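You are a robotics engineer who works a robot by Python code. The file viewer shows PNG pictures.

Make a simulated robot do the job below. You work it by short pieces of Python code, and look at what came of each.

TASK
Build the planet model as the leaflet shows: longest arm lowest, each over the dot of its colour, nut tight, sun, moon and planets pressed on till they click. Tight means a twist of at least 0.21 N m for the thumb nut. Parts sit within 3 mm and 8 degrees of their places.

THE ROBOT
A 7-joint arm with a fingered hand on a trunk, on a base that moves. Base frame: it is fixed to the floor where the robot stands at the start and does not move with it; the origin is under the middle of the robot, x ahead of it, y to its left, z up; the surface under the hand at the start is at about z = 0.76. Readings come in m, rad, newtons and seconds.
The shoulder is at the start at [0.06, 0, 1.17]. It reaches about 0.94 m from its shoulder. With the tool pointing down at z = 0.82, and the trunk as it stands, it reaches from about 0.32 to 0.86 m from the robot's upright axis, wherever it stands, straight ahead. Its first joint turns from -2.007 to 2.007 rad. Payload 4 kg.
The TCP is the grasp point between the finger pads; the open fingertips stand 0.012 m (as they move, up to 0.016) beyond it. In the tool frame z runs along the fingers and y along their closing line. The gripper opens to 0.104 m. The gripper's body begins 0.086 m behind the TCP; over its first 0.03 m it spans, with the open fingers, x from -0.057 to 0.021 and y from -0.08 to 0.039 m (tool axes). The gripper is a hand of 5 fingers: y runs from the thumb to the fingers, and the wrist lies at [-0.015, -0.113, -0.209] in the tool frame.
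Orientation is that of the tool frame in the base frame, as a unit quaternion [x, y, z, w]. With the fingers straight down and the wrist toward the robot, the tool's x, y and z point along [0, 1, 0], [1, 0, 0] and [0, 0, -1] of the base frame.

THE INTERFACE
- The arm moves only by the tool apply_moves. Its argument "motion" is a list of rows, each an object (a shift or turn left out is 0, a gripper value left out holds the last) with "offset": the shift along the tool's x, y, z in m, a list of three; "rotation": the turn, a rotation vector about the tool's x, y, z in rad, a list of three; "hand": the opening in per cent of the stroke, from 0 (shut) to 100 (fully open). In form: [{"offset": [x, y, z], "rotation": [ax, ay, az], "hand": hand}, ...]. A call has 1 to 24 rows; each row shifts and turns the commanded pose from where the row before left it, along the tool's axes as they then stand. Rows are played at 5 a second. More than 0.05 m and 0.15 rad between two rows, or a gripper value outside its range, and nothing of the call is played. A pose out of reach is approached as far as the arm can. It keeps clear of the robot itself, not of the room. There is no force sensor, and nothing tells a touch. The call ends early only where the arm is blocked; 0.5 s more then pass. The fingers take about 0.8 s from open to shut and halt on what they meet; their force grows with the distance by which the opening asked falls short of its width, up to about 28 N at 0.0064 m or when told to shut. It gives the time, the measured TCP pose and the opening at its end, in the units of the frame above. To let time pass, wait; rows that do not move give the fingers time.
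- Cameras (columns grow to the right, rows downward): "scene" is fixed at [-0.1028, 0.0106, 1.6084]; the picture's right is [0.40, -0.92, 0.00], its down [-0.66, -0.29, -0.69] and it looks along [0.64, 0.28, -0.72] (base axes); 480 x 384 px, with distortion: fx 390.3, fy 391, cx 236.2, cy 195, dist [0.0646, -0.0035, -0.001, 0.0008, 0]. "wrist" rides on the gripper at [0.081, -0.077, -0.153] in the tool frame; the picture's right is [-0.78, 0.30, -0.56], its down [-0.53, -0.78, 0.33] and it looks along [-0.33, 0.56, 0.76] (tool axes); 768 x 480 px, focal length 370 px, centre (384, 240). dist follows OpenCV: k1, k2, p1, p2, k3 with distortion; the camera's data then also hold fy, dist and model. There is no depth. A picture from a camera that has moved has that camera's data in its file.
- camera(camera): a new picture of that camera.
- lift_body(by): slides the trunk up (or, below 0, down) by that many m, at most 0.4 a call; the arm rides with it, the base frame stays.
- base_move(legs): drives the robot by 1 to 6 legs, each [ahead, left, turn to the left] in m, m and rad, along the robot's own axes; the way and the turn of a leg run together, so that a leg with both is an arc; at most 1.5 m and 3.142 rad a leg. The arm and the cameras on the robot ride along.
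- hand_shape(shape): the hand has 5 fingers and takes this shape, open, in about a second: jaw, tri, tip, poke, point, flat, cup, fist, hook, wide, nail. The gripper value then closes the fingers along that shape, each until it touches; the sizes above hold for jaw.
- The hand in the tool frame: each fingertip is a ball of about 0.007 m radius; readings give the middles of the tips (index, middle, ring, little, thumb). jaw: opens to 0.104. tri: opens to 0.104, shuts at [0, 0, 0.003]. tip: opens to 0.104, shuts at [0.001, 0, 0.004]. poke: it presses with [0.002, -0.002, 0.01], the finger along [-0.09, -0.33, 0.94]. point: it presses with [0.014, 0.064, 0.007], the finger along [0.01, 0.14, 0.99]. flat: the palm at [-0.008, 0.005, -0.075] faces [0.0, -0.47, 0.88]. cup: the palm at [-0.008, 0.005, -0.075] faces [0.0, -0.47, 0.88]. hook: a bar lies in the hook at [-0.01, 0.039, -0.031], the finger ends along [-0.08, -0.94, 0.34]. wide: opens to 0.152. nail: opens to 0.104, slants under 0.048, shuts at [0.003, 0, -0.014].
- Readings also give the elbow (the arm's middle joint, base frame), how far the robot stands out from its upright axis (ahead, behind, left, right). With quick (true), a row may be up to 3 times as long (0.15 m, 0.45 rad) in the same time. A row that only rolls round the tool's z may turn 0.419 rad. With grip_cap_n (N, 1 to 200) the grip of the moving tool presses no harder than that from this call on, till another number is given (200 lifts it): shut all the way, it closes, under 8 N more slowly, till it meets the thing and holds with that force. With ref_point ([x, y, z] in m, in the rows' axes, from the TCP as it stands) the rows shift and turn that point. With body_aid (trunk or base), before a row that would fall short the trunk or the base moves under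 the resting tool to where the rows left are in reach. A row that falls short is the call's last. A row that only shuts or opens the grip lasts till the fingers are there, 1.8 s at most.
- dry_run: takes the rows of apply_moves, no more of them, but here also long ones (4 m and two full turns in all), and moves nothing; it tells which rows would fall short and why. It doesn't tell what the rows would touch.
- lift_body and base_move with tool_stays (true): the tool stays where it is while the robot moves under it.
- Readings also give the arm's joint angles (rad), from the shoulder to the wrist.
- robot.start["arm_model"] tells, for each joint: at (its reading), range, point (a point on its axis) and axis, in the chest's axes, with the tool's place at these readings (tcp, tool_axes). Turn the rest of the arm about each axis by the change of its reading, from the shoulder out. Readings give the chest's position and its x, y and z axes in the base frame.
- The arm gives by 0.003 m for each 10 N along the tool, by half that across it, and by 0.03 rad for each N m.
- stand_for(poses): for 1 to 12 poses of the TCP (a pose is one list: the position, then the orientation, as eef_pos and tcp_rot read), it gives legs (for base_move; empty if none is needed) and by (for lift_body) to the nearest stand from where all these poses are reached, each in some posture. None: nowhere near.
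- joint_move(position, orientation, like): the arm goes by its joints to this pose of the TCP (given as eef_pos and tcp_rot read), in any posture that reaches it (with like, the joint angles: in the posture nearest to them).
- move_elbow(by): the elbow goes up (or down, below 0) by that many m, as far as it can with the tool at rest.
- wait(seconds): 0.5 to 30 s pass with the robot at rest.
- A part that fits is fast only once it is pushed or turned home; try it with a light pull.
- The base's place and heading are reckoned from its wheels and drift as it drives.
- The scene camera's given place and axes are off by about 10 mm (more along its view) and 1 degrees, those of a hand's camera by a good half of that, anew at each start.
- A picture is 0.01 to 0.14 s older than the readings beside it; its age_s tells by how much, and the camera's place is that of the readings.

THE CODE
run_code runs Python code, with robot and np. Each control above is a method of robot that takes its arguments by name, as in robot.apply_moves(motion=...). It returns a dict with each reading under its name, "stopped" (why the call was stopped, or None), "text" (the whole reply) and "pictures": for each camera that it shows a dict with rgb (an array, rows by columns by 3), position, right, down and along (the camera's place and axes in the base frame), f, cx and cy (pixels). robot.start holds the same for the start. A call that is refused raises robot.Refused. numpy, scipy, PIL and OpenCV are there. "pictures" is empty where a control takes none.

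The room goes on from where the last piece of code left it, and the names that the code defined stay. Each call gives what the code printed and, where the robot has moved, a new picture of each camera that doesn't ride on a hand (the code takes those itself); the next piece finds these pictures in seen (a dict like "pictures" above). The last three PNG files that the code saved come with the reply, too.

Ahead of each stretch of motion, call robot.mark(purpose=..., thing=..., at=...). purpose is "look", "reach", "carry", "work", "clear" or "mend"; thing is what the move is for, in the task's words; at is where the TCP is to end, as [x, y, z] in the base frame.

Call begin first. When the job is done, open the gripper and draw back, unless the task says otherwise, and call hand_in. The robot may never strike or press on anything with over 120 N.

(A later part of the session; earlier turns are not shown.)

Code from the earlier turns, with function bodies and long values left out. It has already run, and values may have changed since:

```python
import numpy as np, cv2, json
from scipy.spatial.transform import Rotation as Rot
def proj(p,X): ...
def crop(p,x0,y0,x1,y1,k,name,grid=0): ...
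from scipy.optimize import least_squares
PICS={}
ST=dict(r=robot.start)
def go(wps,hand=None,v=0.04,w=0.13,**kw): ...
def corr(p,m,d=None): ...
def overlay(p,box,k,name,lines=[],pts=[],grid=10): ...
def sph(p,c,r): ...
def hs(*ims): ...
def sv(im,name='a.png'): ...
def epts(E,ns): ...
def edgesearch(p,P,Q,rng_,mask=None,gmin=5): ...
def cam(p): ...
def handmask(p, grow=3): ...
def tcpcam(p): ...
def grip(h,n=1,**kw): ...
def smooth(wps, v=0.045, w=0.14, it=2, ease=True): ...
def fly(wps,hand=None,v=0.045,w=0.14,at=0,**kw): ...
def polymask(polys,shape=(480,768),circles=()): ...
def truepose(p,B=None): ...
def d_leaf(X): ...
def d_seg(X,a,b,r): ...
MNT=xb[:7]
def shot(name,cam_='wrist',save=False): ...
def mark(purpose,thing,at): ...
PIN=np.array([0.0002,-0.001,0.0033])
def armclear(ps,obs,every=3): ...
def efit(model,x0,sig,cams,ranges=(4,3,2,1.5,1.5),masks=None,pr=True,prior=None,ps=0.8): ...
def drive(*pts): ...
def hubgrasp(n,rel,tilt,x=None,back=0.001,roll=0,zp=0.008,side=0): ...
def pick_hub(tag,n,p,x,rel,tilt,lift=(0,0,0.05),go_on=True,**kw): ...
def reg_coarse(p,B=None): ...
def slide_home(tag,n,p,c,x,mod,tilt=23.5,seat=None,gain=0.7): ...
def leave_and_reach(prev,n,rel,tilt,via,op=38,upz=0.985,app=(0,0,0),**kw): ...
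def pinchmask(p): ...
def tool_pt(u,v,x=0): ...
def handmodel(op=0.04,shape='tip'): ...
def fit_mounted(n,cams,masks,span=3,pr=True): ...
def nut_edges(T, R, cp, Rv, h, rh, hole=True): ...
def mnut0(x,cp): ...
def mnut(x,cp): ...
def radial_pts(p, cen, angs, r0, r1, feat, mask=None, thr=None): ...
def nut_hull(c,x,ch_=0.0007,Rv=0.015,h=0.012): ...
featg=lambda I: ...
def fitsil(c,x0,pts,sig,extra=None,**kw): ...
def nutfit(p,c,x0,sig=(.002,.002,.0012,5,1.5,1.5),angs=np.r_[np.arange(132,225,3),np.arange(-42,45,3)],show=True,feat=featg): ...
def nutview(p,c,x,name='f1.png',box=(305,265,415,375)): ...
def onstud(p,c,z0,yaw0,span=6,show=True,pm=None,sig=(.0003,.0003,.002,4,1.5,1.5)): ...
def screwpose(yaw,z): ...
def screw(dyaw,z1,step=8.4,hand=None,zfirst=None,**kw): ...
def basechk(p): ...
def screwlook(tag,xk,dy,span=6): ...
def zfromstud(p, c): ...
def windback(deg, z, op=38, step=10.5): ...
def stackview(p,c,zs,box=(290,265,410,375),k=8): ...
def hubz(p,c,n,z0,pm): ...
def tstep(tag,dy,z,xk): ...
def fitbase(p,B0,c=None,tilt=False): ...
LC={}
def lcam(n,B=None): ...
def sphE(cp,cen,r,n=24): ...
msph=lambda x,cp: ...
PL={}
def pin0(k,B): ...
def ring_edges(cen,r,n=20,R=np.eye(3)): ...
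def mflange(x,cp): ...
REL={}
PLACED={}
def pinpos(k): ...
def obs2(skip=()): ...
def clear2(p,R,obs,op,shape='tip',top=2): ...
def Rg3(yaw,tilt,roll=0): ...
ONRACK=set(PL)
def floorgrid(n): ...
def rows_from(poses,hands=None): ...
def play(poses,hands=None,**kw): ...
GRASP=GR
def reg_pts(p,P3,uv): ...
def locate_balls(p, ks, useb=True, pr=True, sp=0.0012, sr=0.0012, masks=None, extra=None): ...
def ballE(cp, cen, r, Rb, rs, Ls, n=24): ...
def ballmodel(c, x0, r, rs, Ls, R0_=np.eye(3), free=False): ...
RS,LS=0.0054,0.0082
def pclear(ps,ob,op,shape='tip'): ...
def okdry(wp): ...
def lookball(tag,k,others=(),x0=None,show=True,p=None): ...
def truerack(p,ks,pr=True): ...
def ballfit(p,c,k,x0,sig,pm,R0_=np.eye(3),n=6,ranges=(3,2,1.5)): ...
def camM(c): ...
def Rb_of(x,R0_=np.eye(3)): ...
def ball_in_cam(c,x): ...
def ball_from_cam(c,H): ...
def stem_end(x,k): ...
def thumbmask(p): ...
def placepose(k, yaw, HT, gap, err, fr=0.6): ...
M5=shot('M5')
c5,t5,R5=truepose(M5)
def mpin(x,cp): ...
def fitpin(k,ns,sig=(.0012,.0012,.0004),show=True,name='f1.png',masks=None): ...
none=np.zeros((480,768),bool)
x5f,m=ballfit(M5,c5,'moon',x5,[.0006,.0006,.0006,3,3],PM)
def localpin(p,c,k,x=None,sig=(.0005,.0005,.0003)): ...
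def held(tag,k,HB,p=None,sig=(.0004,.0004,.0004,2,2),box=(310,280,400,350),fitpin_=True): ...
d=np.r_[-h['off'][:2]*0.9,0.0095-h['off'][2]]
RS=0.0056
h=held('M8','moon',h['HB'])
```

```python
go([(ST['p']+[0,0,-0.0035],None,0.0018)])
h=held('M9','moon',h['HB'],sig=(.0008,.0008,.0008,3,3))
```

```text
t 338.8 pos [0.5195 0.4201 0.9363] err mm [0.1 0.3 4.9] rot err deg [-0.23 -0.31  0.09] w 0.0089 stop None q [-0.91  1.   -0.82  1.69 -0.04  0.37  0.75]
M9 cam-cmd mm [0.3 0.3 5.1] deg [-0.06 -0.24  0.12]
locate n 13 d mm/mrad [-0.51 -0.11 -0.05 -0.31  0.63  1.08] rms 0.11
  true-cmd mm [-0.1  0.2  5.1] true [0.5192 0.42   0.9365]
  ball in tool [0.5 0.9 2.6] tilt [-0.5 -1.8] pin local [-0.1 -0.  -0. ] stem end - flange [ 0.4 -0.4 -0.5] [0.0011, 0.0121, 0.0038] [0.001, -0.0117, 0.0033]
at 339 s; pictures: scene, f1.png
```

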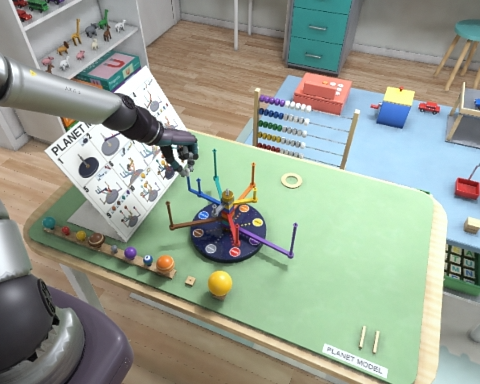

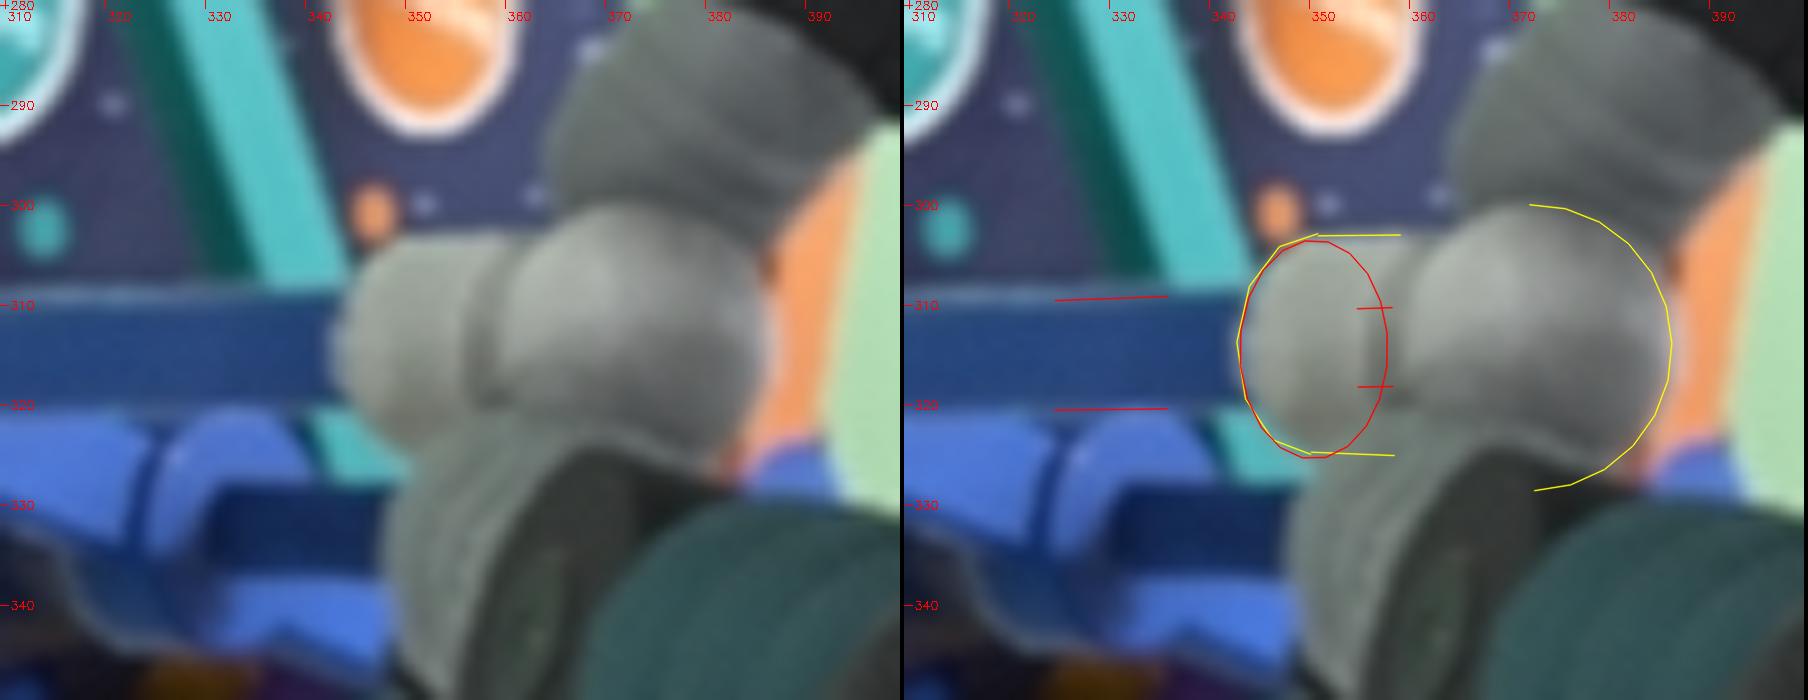

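```python
play([(ST['p']+[0,0,0.0026],ST['R']),(ST['p']+[0,0,0.004],ST['R']),(ST['p']+[0,0,0.0052],ST['R'])],[0,None,None],grip_cap_n=2)
def seated(tag,k,box=(310,280,400,350),p=None):
    p=p or shot(tag);c,t,R_=truepose(p);LC[tag]=c;r=PL[k][3];x0=np.r_[pinpos(k)+[0,0,r+LS-0.0003],0,0]
    m=ballmodel(c,x0,r,RS,r+LS);x=efit(m,x0,[.0002,.0002,.002,.3,.3],[c],masks=[thumbmask(p)],ranges=(4,3,2,1.5,1.2),pr=False)
    print('  gap mm',round((stem_end(x,k)-pinpos(k))[2]*1e3,1),'ball in tool',(R_.T@(x[:3]-t)*1e3).round(1),ST['r']['fingertips'][0],ST['r']['fingertips'][4])
    kk=int(900/(box[2]-box[0]));sv(hs(crop(p,*box,kk,None,10),overlay(c,box,kk,None,m(x,c['position'])+[(e,(255,0,0)) for e in mpin(pinpos(k),c['position'])])),'f1.png');return x
xs=seated('M10','moon')
```

```text
t 339.9 pos [0.5184 0.4198 0.9368] err mm [-1.   0.   0.2] rot err deg [-0.13 -0.24  0.08] w 0.0087 stop None q [-0.91  0.99 -0.82  1.69 -0.05  0.37  0.75]
M10 cam-cmd mm [-0.8  0.4  1.7] deg [-0.07 -0.06  0.11]
locate n 14 d mm/mrad [ 0.19 -0.63 -0.3  -0.05 -0.11  1.57] rms 0.1
  true-cmd mm [-0.4 -0.2  1.4] true [0.519  0.4197 0.938 ]
  gap mm 0.0 ball in tool [1.5 1.  3.3] [0.0008, 0.0129, 0.0039] [0.0011, -0.0134, 0.0028]
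at 340 s; pictures: scene, f1.png
```

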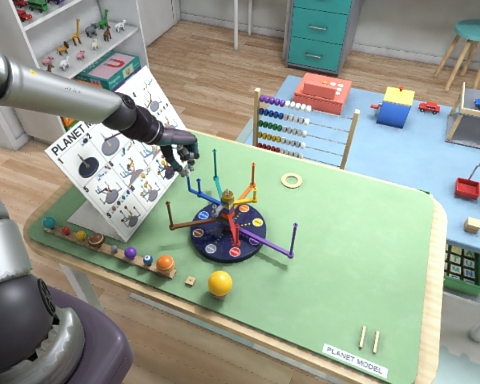

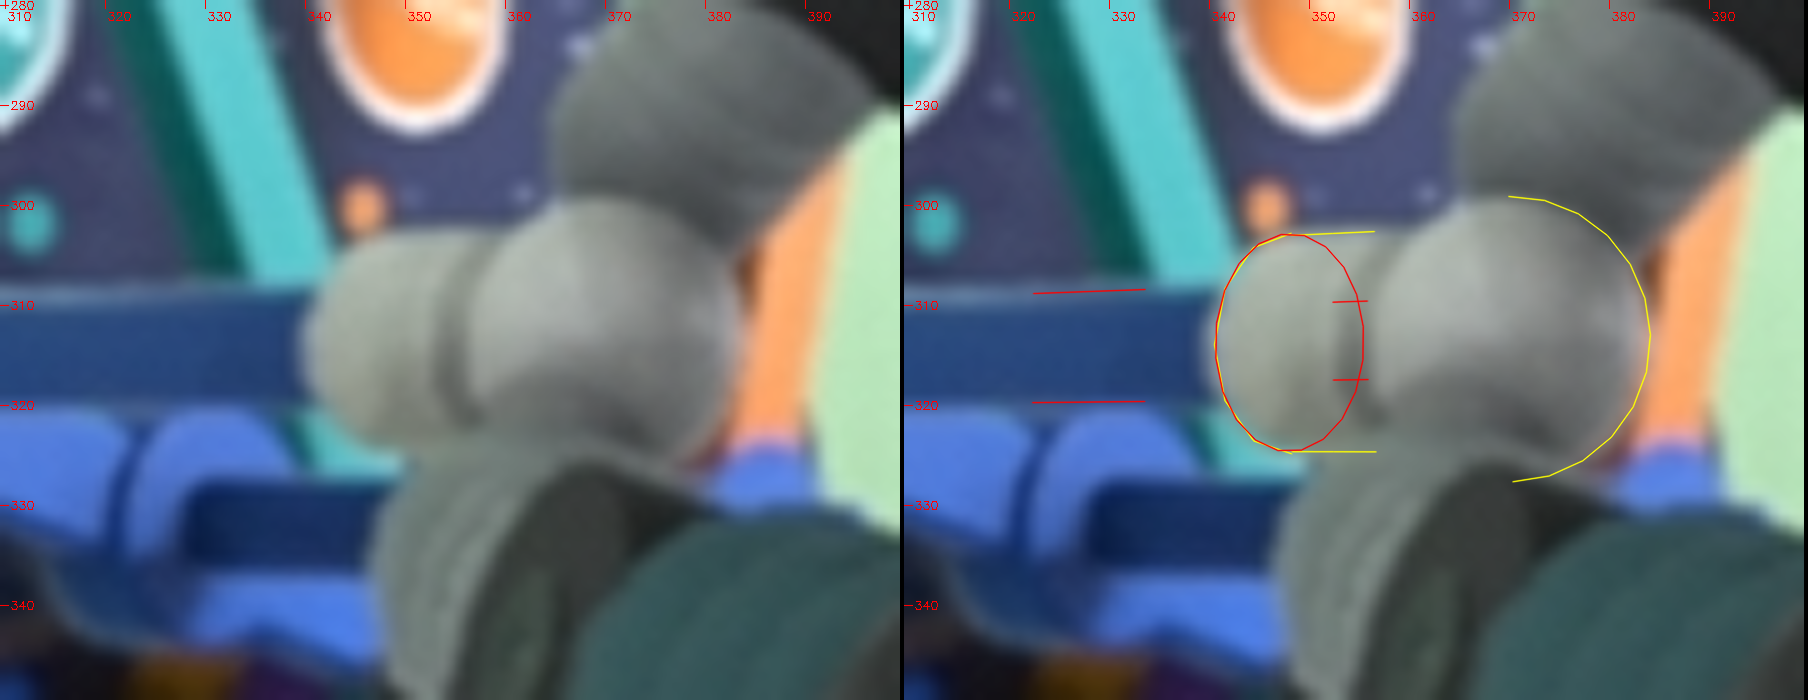

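```python
def opfor(k,extra=0.012): return 2*PL[k][3]+extra
def handval(k,extra=0.012): return round((opfor(k,extra)-0.0015)/0.104*100)
def placed(k): PLACED[k]=pinpos(k)+[0,0,PL[k][3]+LS];ONRACK.discard(k)
def go_ball(prev,k,via=None,app=np.array([0,0,1.]),upz=0.985,hov=0.02,dry=False):
    placed(prev);Rg=Rg3(*GRASP[k]);pg=PL[k][:3]-Rg@PIN;app=np.array(app)/np.linalg.norm(app)
    wp=[(np.r_[ST['p'][:2],upz],None)]+[(np.array(a),Rg) for a in (via or [])]+[(pg+app*(hov+0.06),Rg),(pg+app*hov,Rg)]
    ps=smooth(wp);op=max(opfor(k),opfor(prev));ob=obs2();cl=pclear(ps[1:],ob,op);ob.pop(k);ob.pop('strip');print(len(ps),cl,armclear(ps+[(pg,Rg)],ob),'at grasp',clear2(pg,Rg,ob,opfor(k)))
    okdry(wp+[(pg,Rg)])
    if dry: return
    assert cl[0][0]>3
    mark('clear',prev,np.r_[ST['p'][:2],upz]);grip(handval(prev))
    mark('reach',k,pg);hands=[None]*len(ps);hands[min(3,len(ps)-1)]=handval(k);play(ps,hands)
def visballs(p,skip=()):
    c=cam(p);hm=handmask(p,0);out=[]
    for k in ONRACK:
        if k in skip or k in UNSURE or (PL[k][:3]-c['position'])@c['along']<0.05: continue
        u=proj(c,PL[k][:3])
        if 5<u[0]<763 and 5<u[1]<475 and not hm[int(u[1]),int(u[0])]: out.append(k)
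    return out
UNSURE={'Saturn','Venus','Mars','Uranus'}
def rackview(p,c,name='f2.png'):
    sv(overlay(c,(0,0,560,480),2,None,[sph(c,PL[k][:3],PL[k][3]) for k in ONRACK if (PL[k][:3]-c['position'])@c['along']>0.05],grid=20),name)
go_ball('moon','Mercury',via=[(0.40,0.47,0.975)])
Q1=shot('Q1');print(visballs(Q1));c,t,R_=truerack(Q1,visballs(Q1));rackview(Q1,c)
```

```text
10 [(11, 'thumb', 'Mercury', 8), (21, 'thumb', 'Saturn', 7), (30, 'index', 'moon_on', 0)] ([(99, 'leaf', 10), (102, 'leaf', 9)], 'joint margin', np.float64(0.34), array([-1.6 ,  1.36, -0.79,  2.01,  0.34,  0.14,  1.33])) at grasp [(12, 'index', 'leaf'), (13, 'thumb', 'Saturn')]
t 341.4 pos [0.5187 0.4214 0.9389] err mm [-0.7  1.6  2.3] rot err deg [-0.13 -0.24  0.08] w 0.0235 stop None q [-0.91  0.99 -0.82  1.69 -0.05  0.37  0.75]
t 344.7 pos [0.3244 0.5383 0.821 ] err mm [1.  0.3 3.6] rot err deg [ 0.14 -0.12  0.09] w 0.0236 stop None q [-1.61  1.29 -0.82  2.06  0.29  0.15  1.33]
Q1 cam-cmd mm [ 1.2 -1.1  3.6] deg [0.16 0.03 0.11]
['Mercury']
locate balls n 0 [-0.52  1.18  0.03  0.15  0.08 -0.03]
  true-cmd mm [0.7 0.1 3.6]
at 345 s; pictures: scene, f2.png
```

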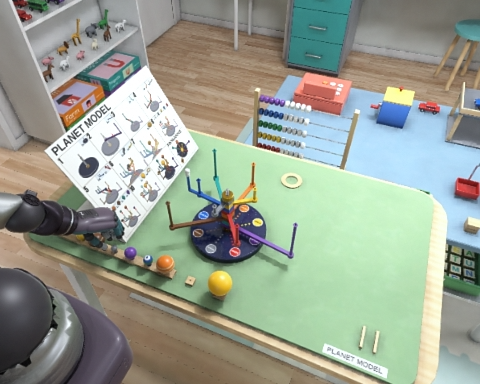

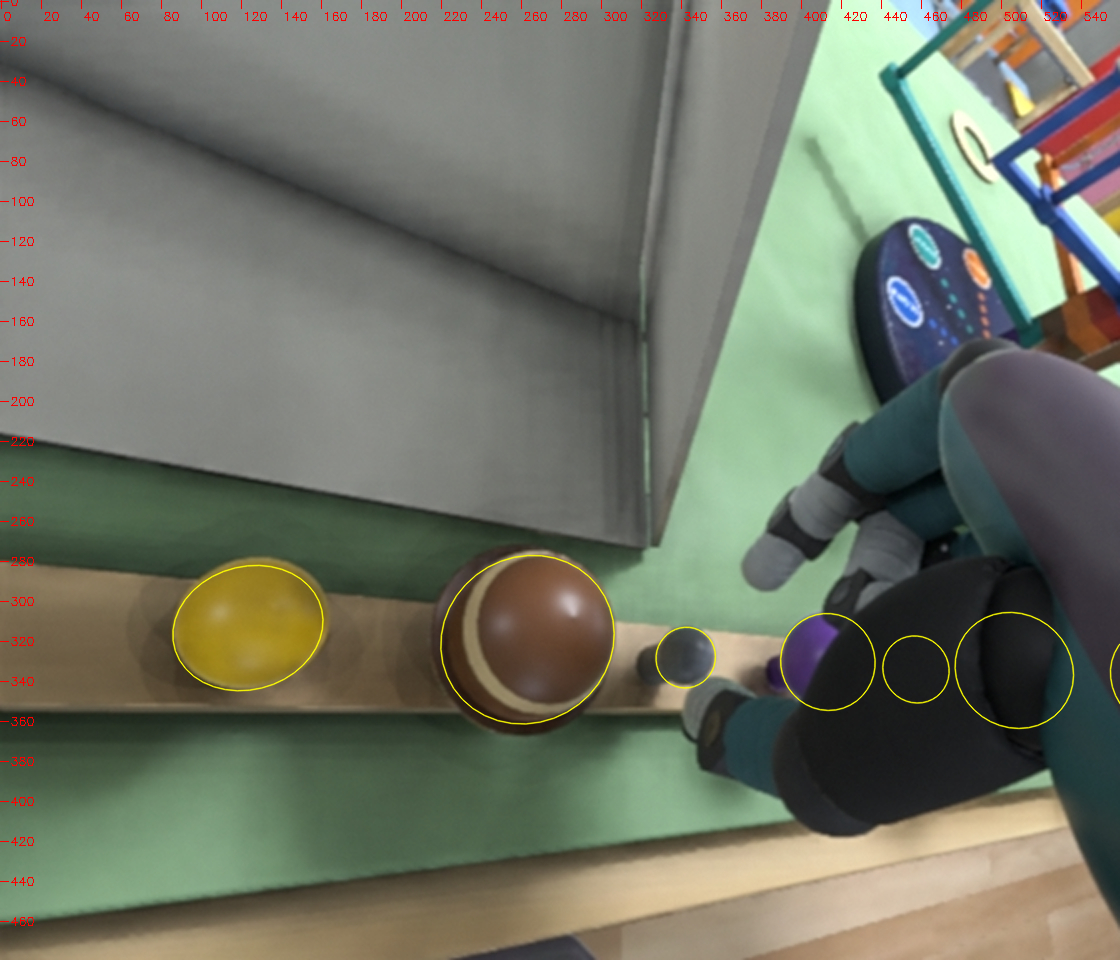

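```python
PCEN=np.array([0.0004,-0.0002,0.0032])
def ballrel(p,k,show=True,name='f1.png',others=None):
    # camera located on the rack; the ball refitted on its known height
    ks=visballs(p,skip=[k]) if others is None else others
    if len(ks)>=2: c,t,R_=truerack(p,ks)
    else:
        tp,tR=tcpcam(p);d=np.r_[(p['tp']-tp)*0.5,0,0,0];c=corr(p,MNT,d);t,R_=tp+d[:3],tR;print('  mean-cmd mm',((t-p['cp'])*1e3).round(1))
    x,m=ballfit(p,c,k,np.r_[PL[k][:3],0,0],[.002,.002,.0002,.3,.3],handmask(p,-0) if False else openmask(p),n=8,ranges=(4,3,2,1.5))
    ft=np.array(p['r']['fingertips']);print('  ball in tool',(R_.T@(x[:3]-t)*1e3).round(1),ft[0],ft[4])
    if show:
        u=proj(c,x[:3]);w=int(max(55,PL[k][3]*2000+25));b=(int(u[0]-w),int(u[1]-w),int(u[0]+w),int(u[1]+w));sv(overlay(c,b,int(450/w),None,m(x,c['position']),pts=[t+R_@ft[0],t+R_@ft[4]]),name)
    return dict(p=p,c=c,t=t,R=R_,x=x,err=t-p['cp'])
def openmask(p):
    m=thumbmask(p).astype(np.uint8);ft=np.array(p['r']['fingertips']);c=cam(p);tp,tR=tcpcam(p);u=proj(c,tp+tR@ft[0])
    cv2.line(m,(int(u[0]),int(u[1])),(int(u[0]+35),int(u[1]-45)),1,30);return m>0
def descend(tag,k,b,app=np.array([0,0,1.])):
    Rg=ST['R'];app=np.array(app)/np.linalg.norm(app);pg=b['x'][:3]-b['R']@PCEN-b['err']
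    go([(pg+app*0.007,Rg,0.015),(pg,Rg,0.007)])
    return ballrel(shot(tag),k)
b=ballrel(Q1,'Mercury',name='f2.png')
b=descend('Q2','Mercury',b)
```

```text
mean-cmd mm [ 1.1 -0.4  3.6]
scores [14, 14, 14, 14, 14]
fit [ 0.3232  0.5376  0.794  -0.0235 -0.0309] sd [0.0001 0.0002 0.0001 0.1491 0.1476] med 0.28 21
  ball in tool [ 3.1 -3.9 26.6] [-0.0001  0.0197  0.004 ] [ 0.0005 -0.0207  0.0034]
t 345.9 pos [0.3233 0.5388 0.7966] err mm [1.4 0.8 3.1] rot err deg [ 0.14 -0.12  0.09] w 0.0236 stop None q [-1.6   1.36 -0.78  2.02  0.32  0.13  1.36]
Q2 cam-cmd mm [0.6 0.4 1.8] deg [0.22 0.05 0.06]
  mean-cmd mm [1.  0.6 2.4]
scores [13, 13, 13, 13, 13]
fit [ 0.3234  0.5398  0.794  -0.0064 -0.0011] sd [0.0001 0.0002 0.0001 0.1489 0.1477] med 0.2 24
  ball in tool [ 1.5 -0.3  1.8] [-0.0001  0.0197  0.004 ] [ 0.0005 -0.0207  0.0034]
at 346 s; pictures: scene, f2.png, f1.png
```

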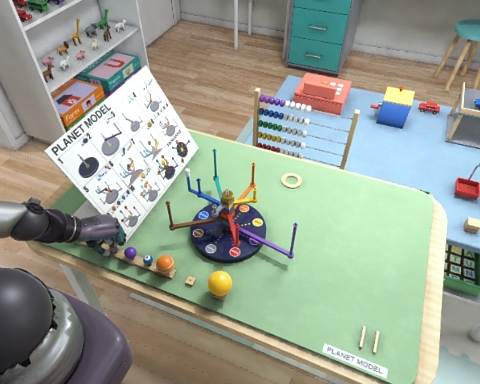

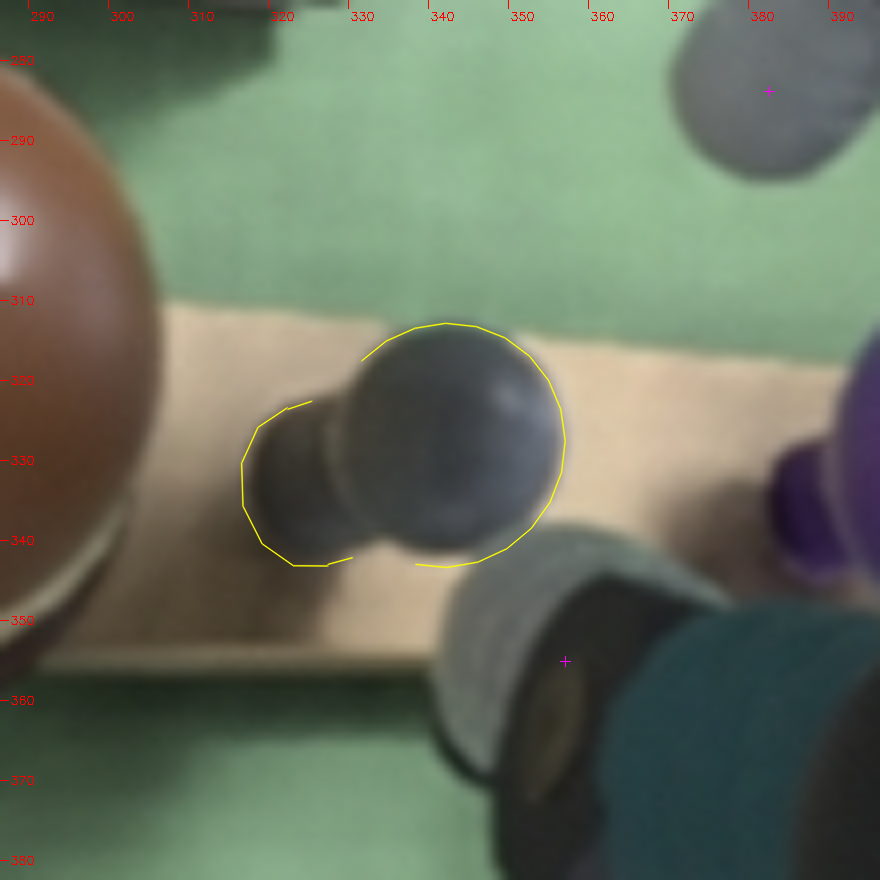

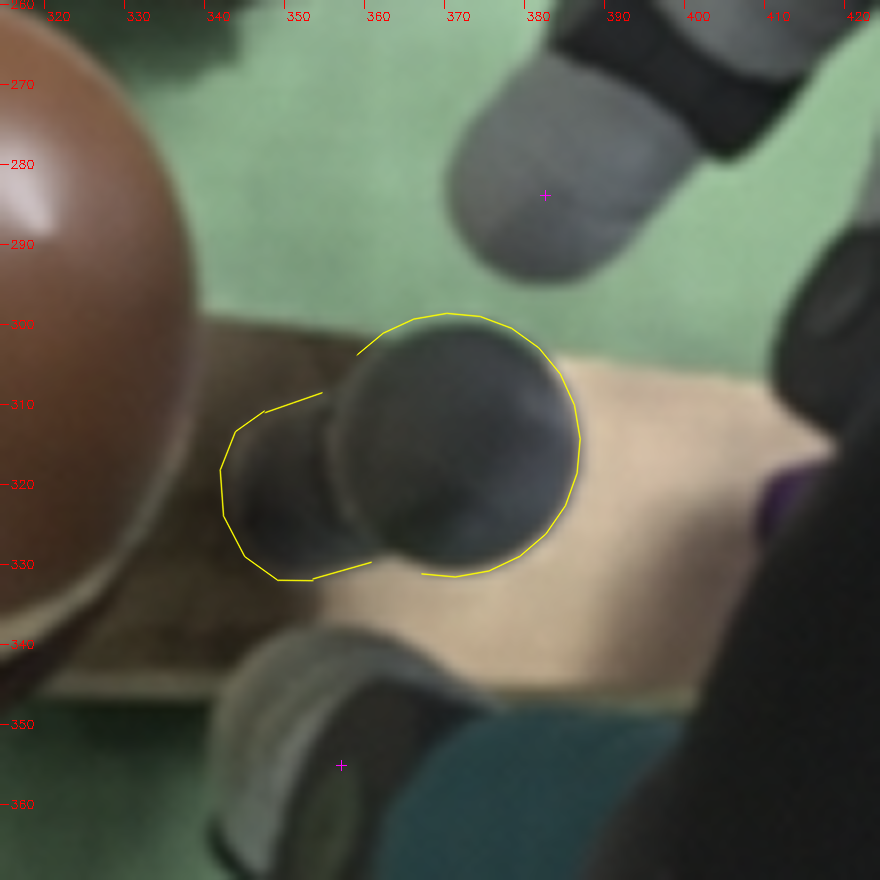

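```python
def rackfit(p,ks,sr=0.0004,pr=True,mask=None,update=True):
    # camera offset and the balls' radii together; the balls stand at known places with their undersides at z=0.786
    pm=openmask(p) if mask is None else mask;r0=np.array([PL[k][3] for k in ks]);y=np.r_[np.zeros(6),r0];sg=np.array([0.001 if k in UNSURE else sr for k in ks]);tp,tR=tcpcam(p);d0=(p['tp']-tp)*0.5
    def Es(y,c): return [e for k,r in zip(ks,y[6:]) for e in sphE(c['position'],np.r_[PL[k][:2],0.786+r],r)]
    for rg in (5,3,2,1.5):
        c=corr(p,MNT,y[:6]);E=Es(y,c);P,Q=epts(E,[2]*len(E));tg,n,w=edgesearch(c,P,Q,rg,pm)
        def res(y):
            c=corr(p,MNT,y[:6]);E=Es(y,c);P,_=epts(E,[2]*len(E));return np.r_[((proj(c,P)-tg)*n).sum(1)*w/0.6,(y[:3]-d0)/[.0015,.0015,.001],y[3:6]/0.0015,(y[6:]-r0)/sg]
        y=least_squares(res,y,loss='soft_l1',x_scale=1e-3).x
    d=y[:6];c=corr(p,MNT,d);Rd=Rot.from_rotvec(d[3:]).as_matrix();t=p['position']+d[:3]+Rd@(tp-p['position'])
    if pr: print('rackfit d',(d*1e3).round(1),'radii',dict(zip(ks,(y[6:]*1e3).round(2))),'true-cmd',((t-p['cp'])*1e3).round(1))
    if update:
        for k,r in zip(ks,y[6:]): PL[k][3]=r;PL[k][2]=0.786+r;UNSURE.discard(k)
    return c,t,Rd@tR
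c,t,R_=rackfit(Q1,['Venus','Mercury','Neptune'])
Q2=PICS['Q2'];c,t,R_=rackfit(Q2,['Venus','Mercury']);rackview(Q2,c,'f2.png')
print('ball in tool',(R_.T@(PL['Mercury'][:3]-t)*1e3).round(1))
```

```text
rackfit d [-1.5  1.5  0.2 -0.3  0.1  4. ] radii {'Venus': np.float64(11.55), 'Mercury': np.float64(7.76), 'Neptune': np.float64(14.59)} true-cmd [0.3 0.5 3.9]
rackfit d [-1.2  0.1  1.9 -0.8  0.   4.2] radii {'Venus': np.float64(11.59), 'Mercury': np.float64(7.8)} true-cmd [-0.   0.6  3.8]
ball in tool [0.3 0.6 3.6]
at 346 s; pictures: f2.png
```

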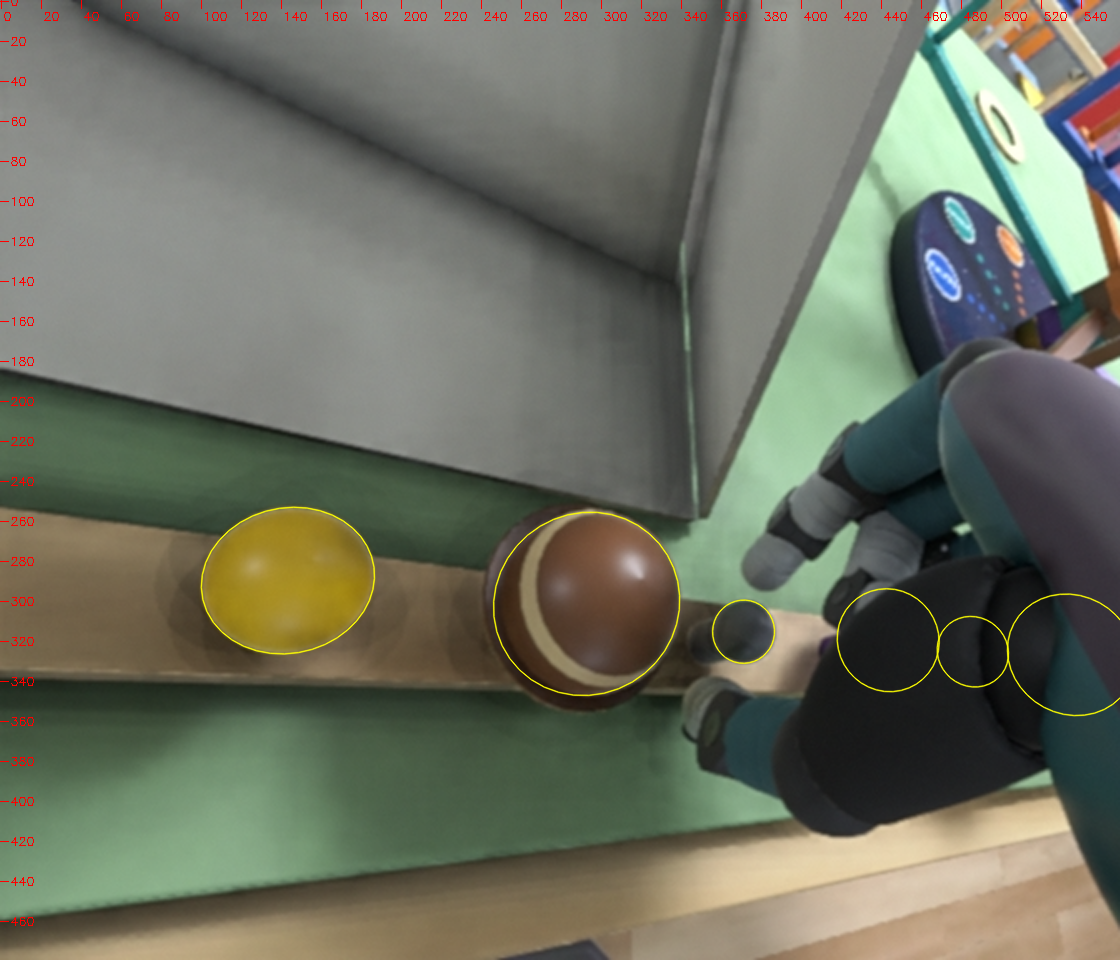

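```python
def pinch_lift(tag,k,t,R_,cap=10,lift=(0.0,-0.004,0.055),thr=0.0011,xb=None,first=0.014):
    xb=PL[k][:3] if xb is None else xb;e=xb-(t+R_@PCEN);el=R_.T@e;print('left to go (tool)',(el*1e3).round(1))
    assert np.abs(el).max()<0.0045
    inT=R_.T@(xb-t)
    if max(abs(el[0]),abs(el[2]),abs(el[1])*0.6)>thr: play([(ST['p']+e*0.9,ST['R'])]*2,[None,0],grip_cap_n=cap);inT=inT-el*0.9
    else: grip(0,grip_cap_n=cap)
    print(ST['r']['fingertips'][0],ST['r']['fingertips'][4])
    mark('carry',k,pinpos(k)+[0,0,PL[k][3]+LS+0.003])
    fly([(ST['p']+[0,0,first],None),(ST['p']+lift,None)],v=0.018);ONRACK.discard(k)
    return inhand_ball(tag,k,inT,R_.T@np.array([0,0,1.]))
def inhand_ball(tag,k,inT,upT,p=None):
    p=p or shot(tag);c=cam(p);tp,tR=tcpcam(p);u=tR@upT;ax=np.cross([0,0,1.],u);x0=np.r_[tp+tR@inT,np.degrees(ax[:2])]
    x,m=ballfit(p,c,k,x0,[.0008,.0008,.0008,3,3],thumbmask(p),n=10,ranges=(4,3,2,1.5))
    print('in tool',(inT*1e3).round(1),'->',(tR.T@(x[:3]-tp)*1e3).round(1),'tilt',x[3:].round(1),ST['r']['fingertips'][0],ST['r']['fingertips'][4])
    w=int(max(45,PL[k][3]*2000+30));box=(366-w,316-w,366+w,316+w);kk=int(450/w)
    sv(hs(crop(p,*box,kk,None,10),overlay(c,box,kk,None,m(x,c['position']))),'f1.png')
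    return dict(HB=ball_in_cam(c,x),HT=(tR.T@(x[:3]-tp),tR.T@Rb_of(x)[:,2]),x=x,c=c,p=p)
g=pinch_lift('Q3','Mercury',t,R_,thr=0.0013)
```

```text
left to go (tool) [-0.1  0.8  0.4]
t 347.4 pos [0.322  0.5377 0.7967] err mm [ 0.1 -0.3  3.2] rot err deg [ 0.09 -0.01  0.17] w 0.0093 stop None q [-1.6   1.36 -0.78  2.02  0.31  0.13  1.35]
[0.0009, 0.0122, 0.0042] [-0.0004, -0.0142, 0.0025]
t 348.9 pos [0.3227 0.535  0.8517] err mm [0.8 1.  3.2] rot err deg [ 0.14 -0.13 -0.01] w 0.0094 stop None q [-1.63  1.21 -0.86  2.11  0.27  0.17  1.29]
Q3 cam-cmd mm [0.  0.  2.7] deg [0.15 0.16 0.17]
scores [17, 17, 17, 17, 17]
fit [ 0.3221  0.5334  0.8474 -0.7599  1.1568] sd [0.0001 0.0003 0.0003 0.6856 0.6866] med 0.06 21
in tool [0.3 0.6 3.6] -> [-0.   0.   3.8] tilt [-0.8  1.2] [0.0009, 0.0122, 0.0042] [-0.0004, -0.0142, 0.0025]
at 349 s; pictures: scene, f1.png
```

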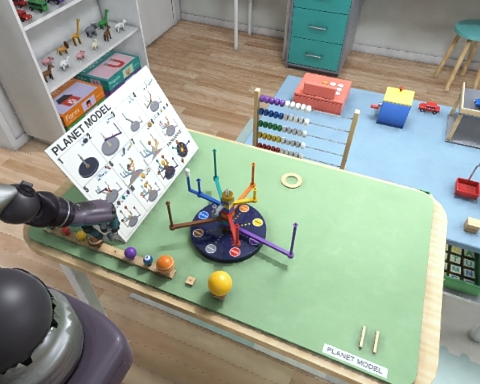

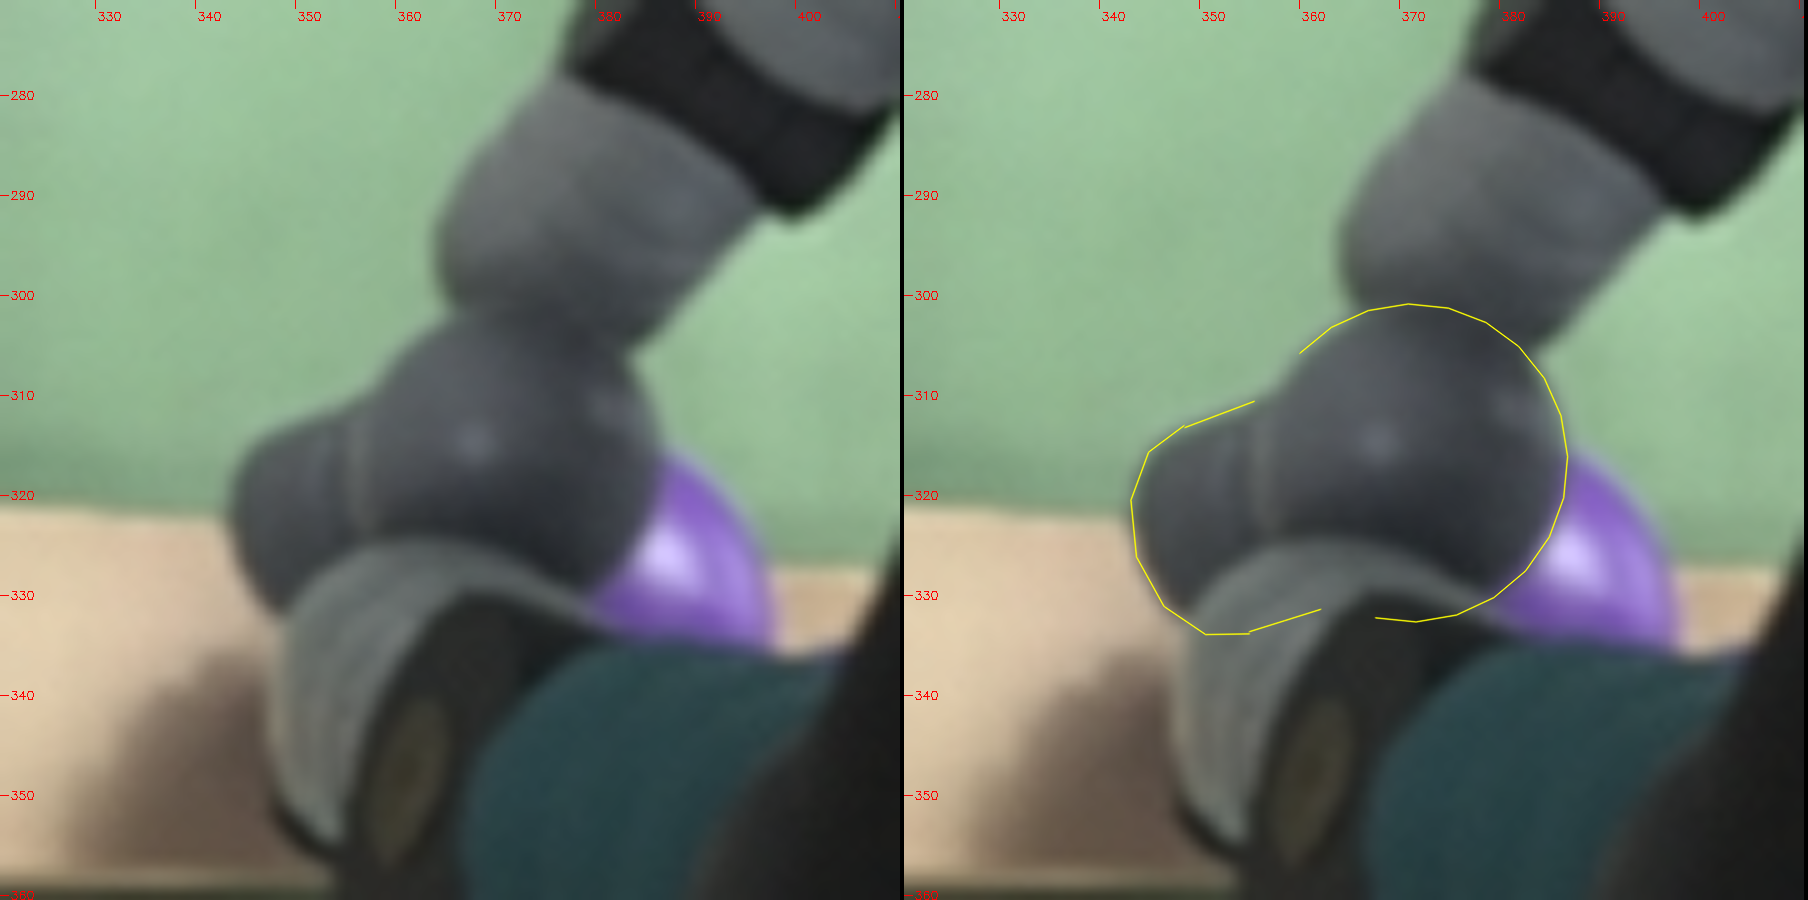

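```python
REL['Mercury'][2]=0.919
sv(fitpin('Mercury',['N20','N21','M5','M8','M10'],masks=[none]*5,sig=(.0012,.0012,.0006)),'f2.png');print(REL['Mercury'],np.degrees(np.arctan2(*REL['Mercury'][1::-1])))
ERR=np.array([-0.0002,0.0,0.0026])
def carry(tag,k,g,yaw,via,gap=0.015,dry=False,err=None,box=(310,280,400,350)):
    pP,RP=placepose(k,yaw,g['HT'],gap,ERR if err is None else err)
    wp=[(np.array(a[0]),RP if a[1] else None) for a in via]+[(pP+[0,0,0.022],RP),(pP,RP)];ps=smooth(wp);ob=obs2();r=PL[k][3];op=2*r-0.005
    ob2={n:o for n,o in ob.items() if n!=k+'_rod'}
    bc=min((round(1e3*float(((d_leaf(X) if o is None else d_seg(X,*o))-[r,RS]).min())),n,i) for n,o in ob2.items() for i,X in enumerate([np.array([a[0]+a[1]@g['HT'][0],a[0]+a[1]@(g['HT'][0]-g['HT'][1]*(r+LS-0.004))]) for a in ps]))
    cl=pclear(ps+[(pP-[0,0,gap+0.003],RP)],ob2,op);print(len(ps),cl,armclear(ps,ob),'ball',bc,'open at pin',clear2(pP-[0,0,gap],RP,ob2,opfor(k)));okdry(wp+[(pP-[0,0,0.02],RP)])
    if dry: return
    assert cl[0][0]>3 and bc[0]>5
    fly(wp);return held(tag,k,g['HB'],box=box)
h=carry('Q4','Mercury',g,0,[((0.335,0.50,0.96),0),((0.40,0.38,0.99),1)])
```

```text
scores [95, 95, 95, 95, 95]
fit [0.4499 0.3116 0.919 ] sd [0.     0.0001 0.0001] med 0.2 137
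Mercury moved mm [-0.  -0.1  0. ]
[-0.052   0.0029  0.919 ] 176.77557142162618
10 [(23, 'index', 'post', 10), (32, 'index', 'stud', 9), (41, 'index', 'stud', 8)] ([(117, 'leaf', 0), (182, 'leaf', 3)], 'joint margin', np.float64(0.33), array([-0.62,  0.78, -0.86,  2.17, -0.72, -0.53,  0.92])) ball (32, 'Mercury_bar', 9) open at pin [(19, 'index', 'post'), (20, 'index', 'stud')]
t 352.1 pos [0.4492 0.3128 0.9523] err mm [-0.5  0.5  1.1] rot err deg [ 0.03 -0.12 -0.25] w 0.0094 stop None q [-0.55  0.7  -0.75  2.18 -0.63 -0.48  0.77]
Q4 cam-cmd mm [-0.6  0.5  2.1] deg [-0.01 -0.17 -0.11]
locate n 4 d mm/mrad [ 0.13  0.05  0.11 -0.18  0.18  0.16] rms 0.22
  true-cmd mm [-0.5  0.5  2.2] true [0.4493 0.3128 0.9534]
  ball in tool [0.  0.1 3.9] tilt [-0.5 -0.2] pin local [-0.1 -0.2  0. ] stem end - flange [-0.   0.8 14.4] [0.0009, 0.0122, 0.0042] [-0.0004, -0.0142, 0.0025]
at 352 s; pictures: scene, f2.png, f1.png
```

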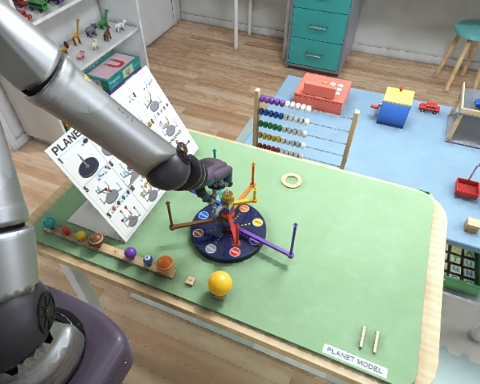

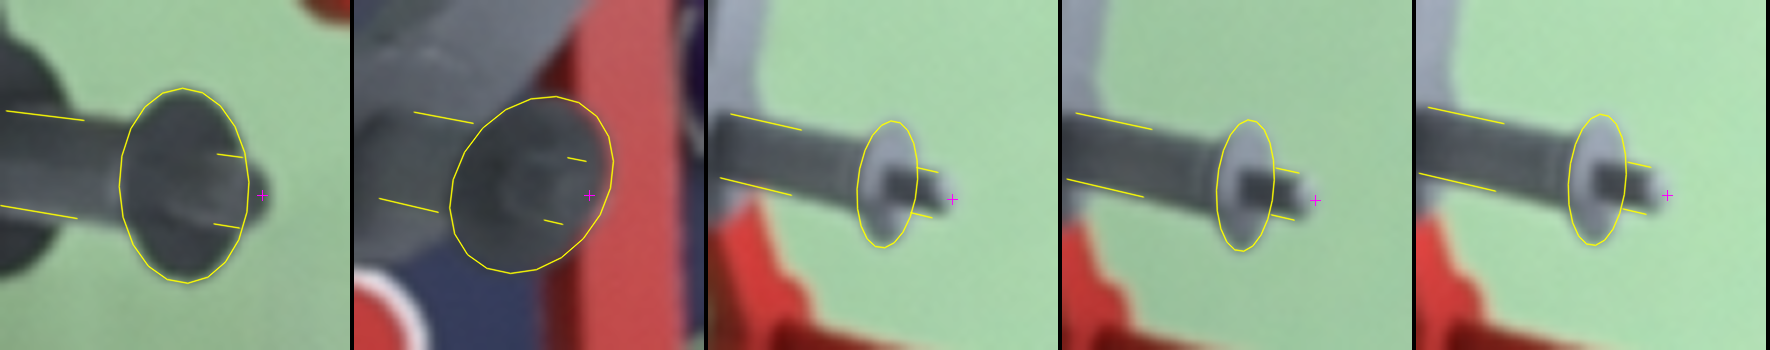

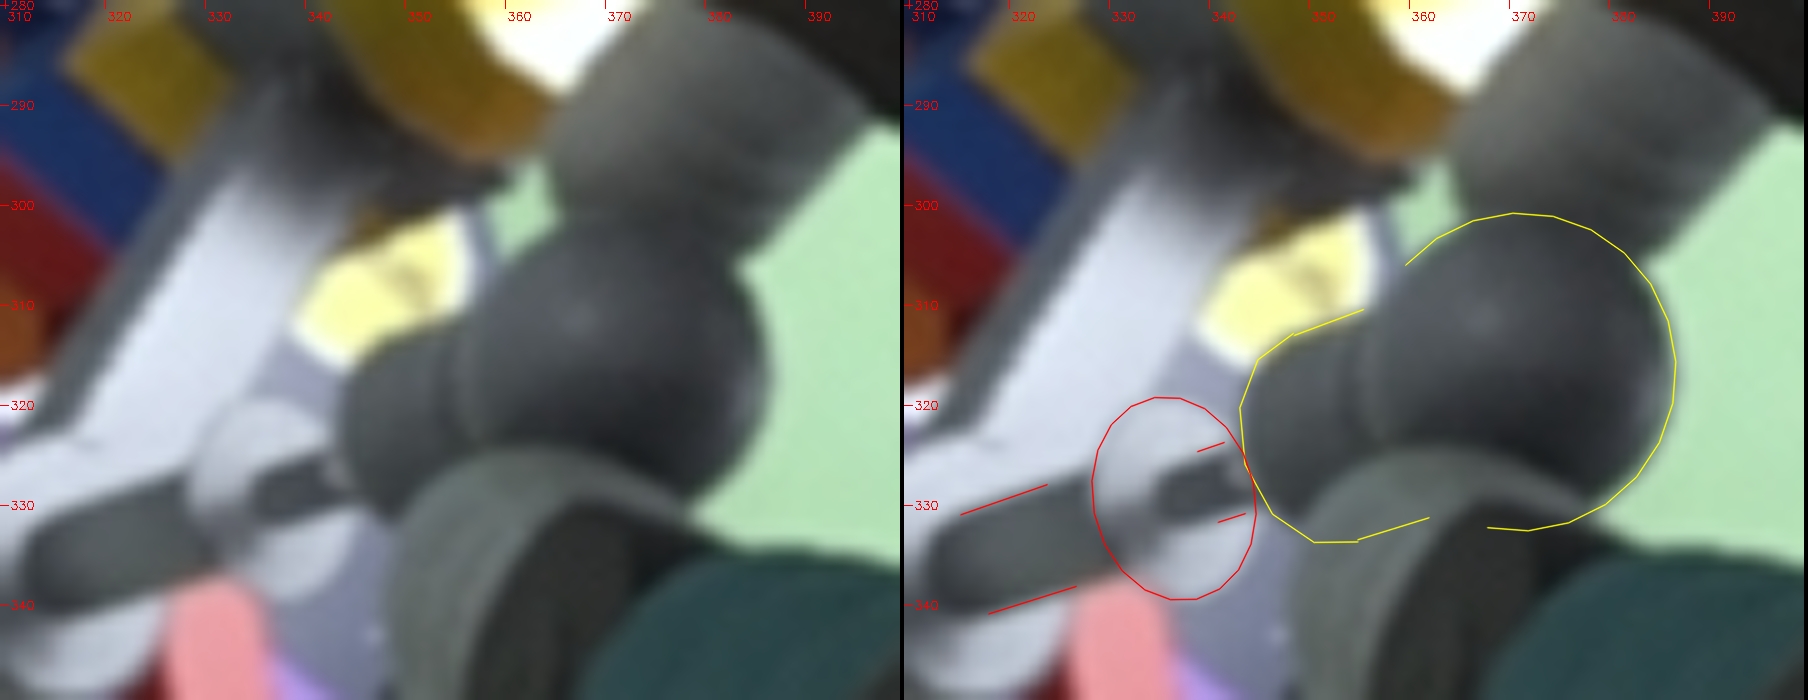

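```python
def to_tip(tag,k,h,gap=0.009,gain=0.8,**kw):
    d=np.r_[-h['off'][:2]*gain,gap-h['off'][2]];go([(ST['p']+d,None,0.004)]);return held(tag,k,h['HB'],**kw)
h=to_tip('Q5','Mercury',h)
```

```text
t 352.8 pos [0.4483 0.3125 0.9485] err mm [-1.5  0.8  2.8] rot err deg [ 0.03 -0.12 -0.25] w 0.0097 stop None q [-0.54  0.72 -0.75  2.18 -0.61 -0.49  0.76]
Q5 cam-cmd mm [-2.1  0.2  1.9] deg [ 0.06 -0.03 -0.32]
locate n 6 d mm/mrad [ 1.93  0.36  0.89 -0.65  0.    1.72] rms 0.29
  true-cmd mm [0.  0.7 2.9] true [0.4498 0.3123 0.9486]
  ball in tool [0.4 0.2 4. ] tilt [0.4 0. ] pin local [-0.  -0.1  0. ] stem end - flange [0.6 0.8 9.6] [0.0009, 0.0122, 0.0042] [0.0001, -0.014, 0.0021]
at 353 s; pictures: scene, f1.png
```

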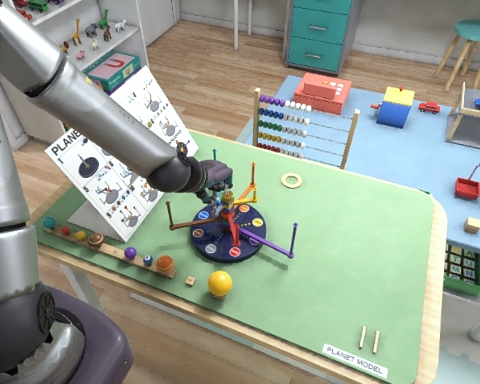

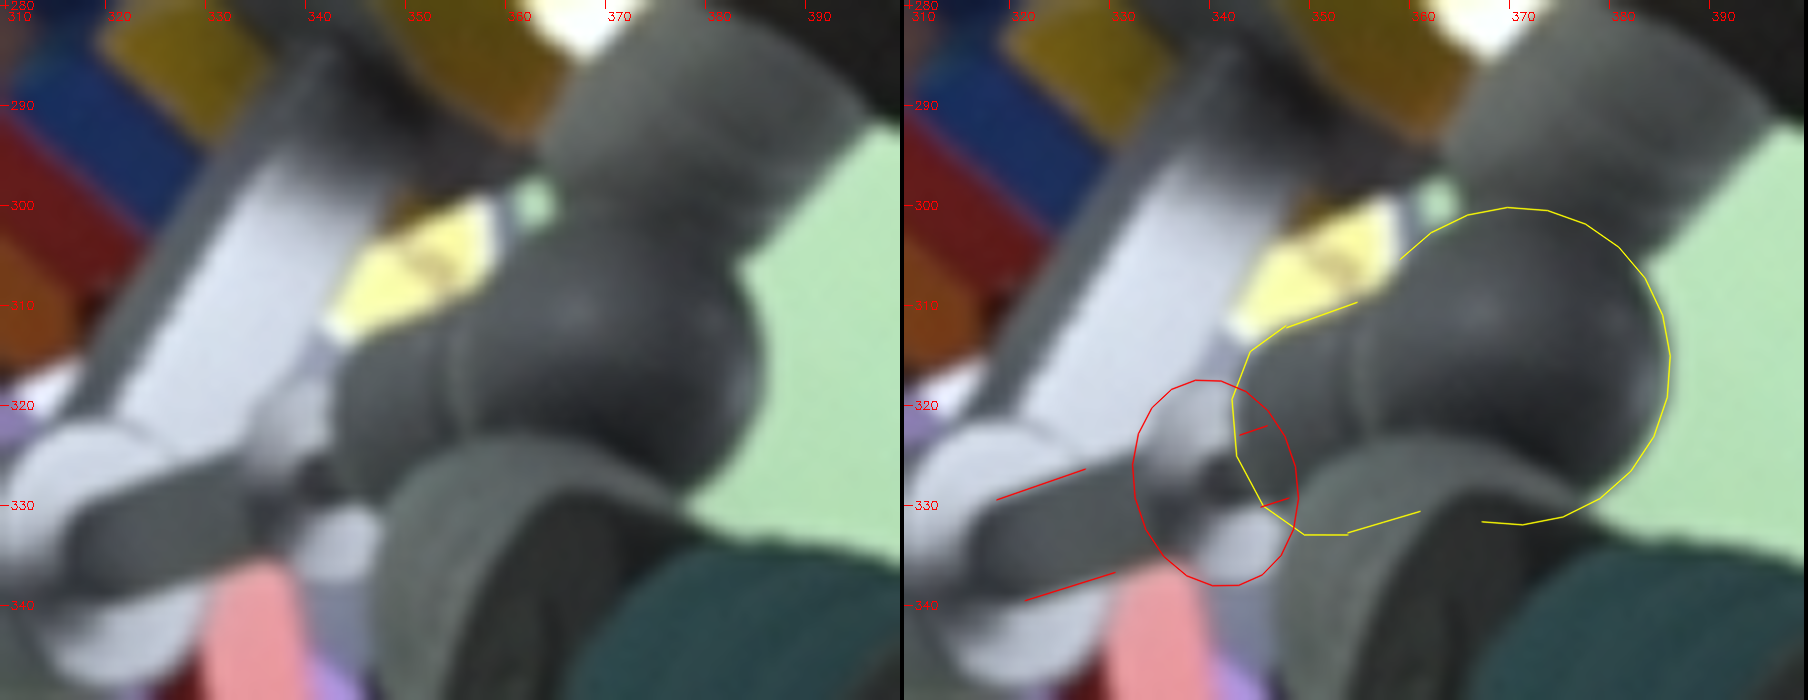

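```python
def over_pin(tag,k,h,gap=0.0018,gain=0.9,**kw):
    mark('work',k,pinpos(k)+[0,0,PL[k][3]+LS+0.003])
    d=np.r_[-h['off'][:2]*gain,0];go([(ST['p']+d+[0,0,-0.001],None,0.004),(ST['p']+d+[0,0,gap-h['off'][2]],None,0.0027)]);return held(tag,k,h['HB'],**kw)
h=over_pin('Q6','Mercury',h)
```

```text
t 354.0 pos [0.4489 0.3108 0.9395] err mm [-0.3 -0.2  1.6] rot err deg [ 0.1  -0.19 -0.08] w 0.0098 stop None q [-0.55  0.76 -0.76  2.18 -0.6  -0.53  0.77]
Q6 cam-cmd mm [ 0.3 -0.7  1.3] deg [ 0.05 -0.13 -0.22]
locate n 5 d mm/mrad [-0.29  0.52  0.36 -0.51  0.41  2.56] rms 0.21
  true-cmd mm [0.2 0.  1.7] true [0.4494 0.311  0.9396]
  ball in tool [0.4 0.2 4. ] tilt [0.9 0.3] pin local [-0.2 -0.1 -0. ] stem end - flange [ 0.3 -0.3  0.6] [0.0009, 0.0122, 0.0042] [0.0001, -0.014, 0.0021]
at 354 s; pictures: scene, f1.png
```

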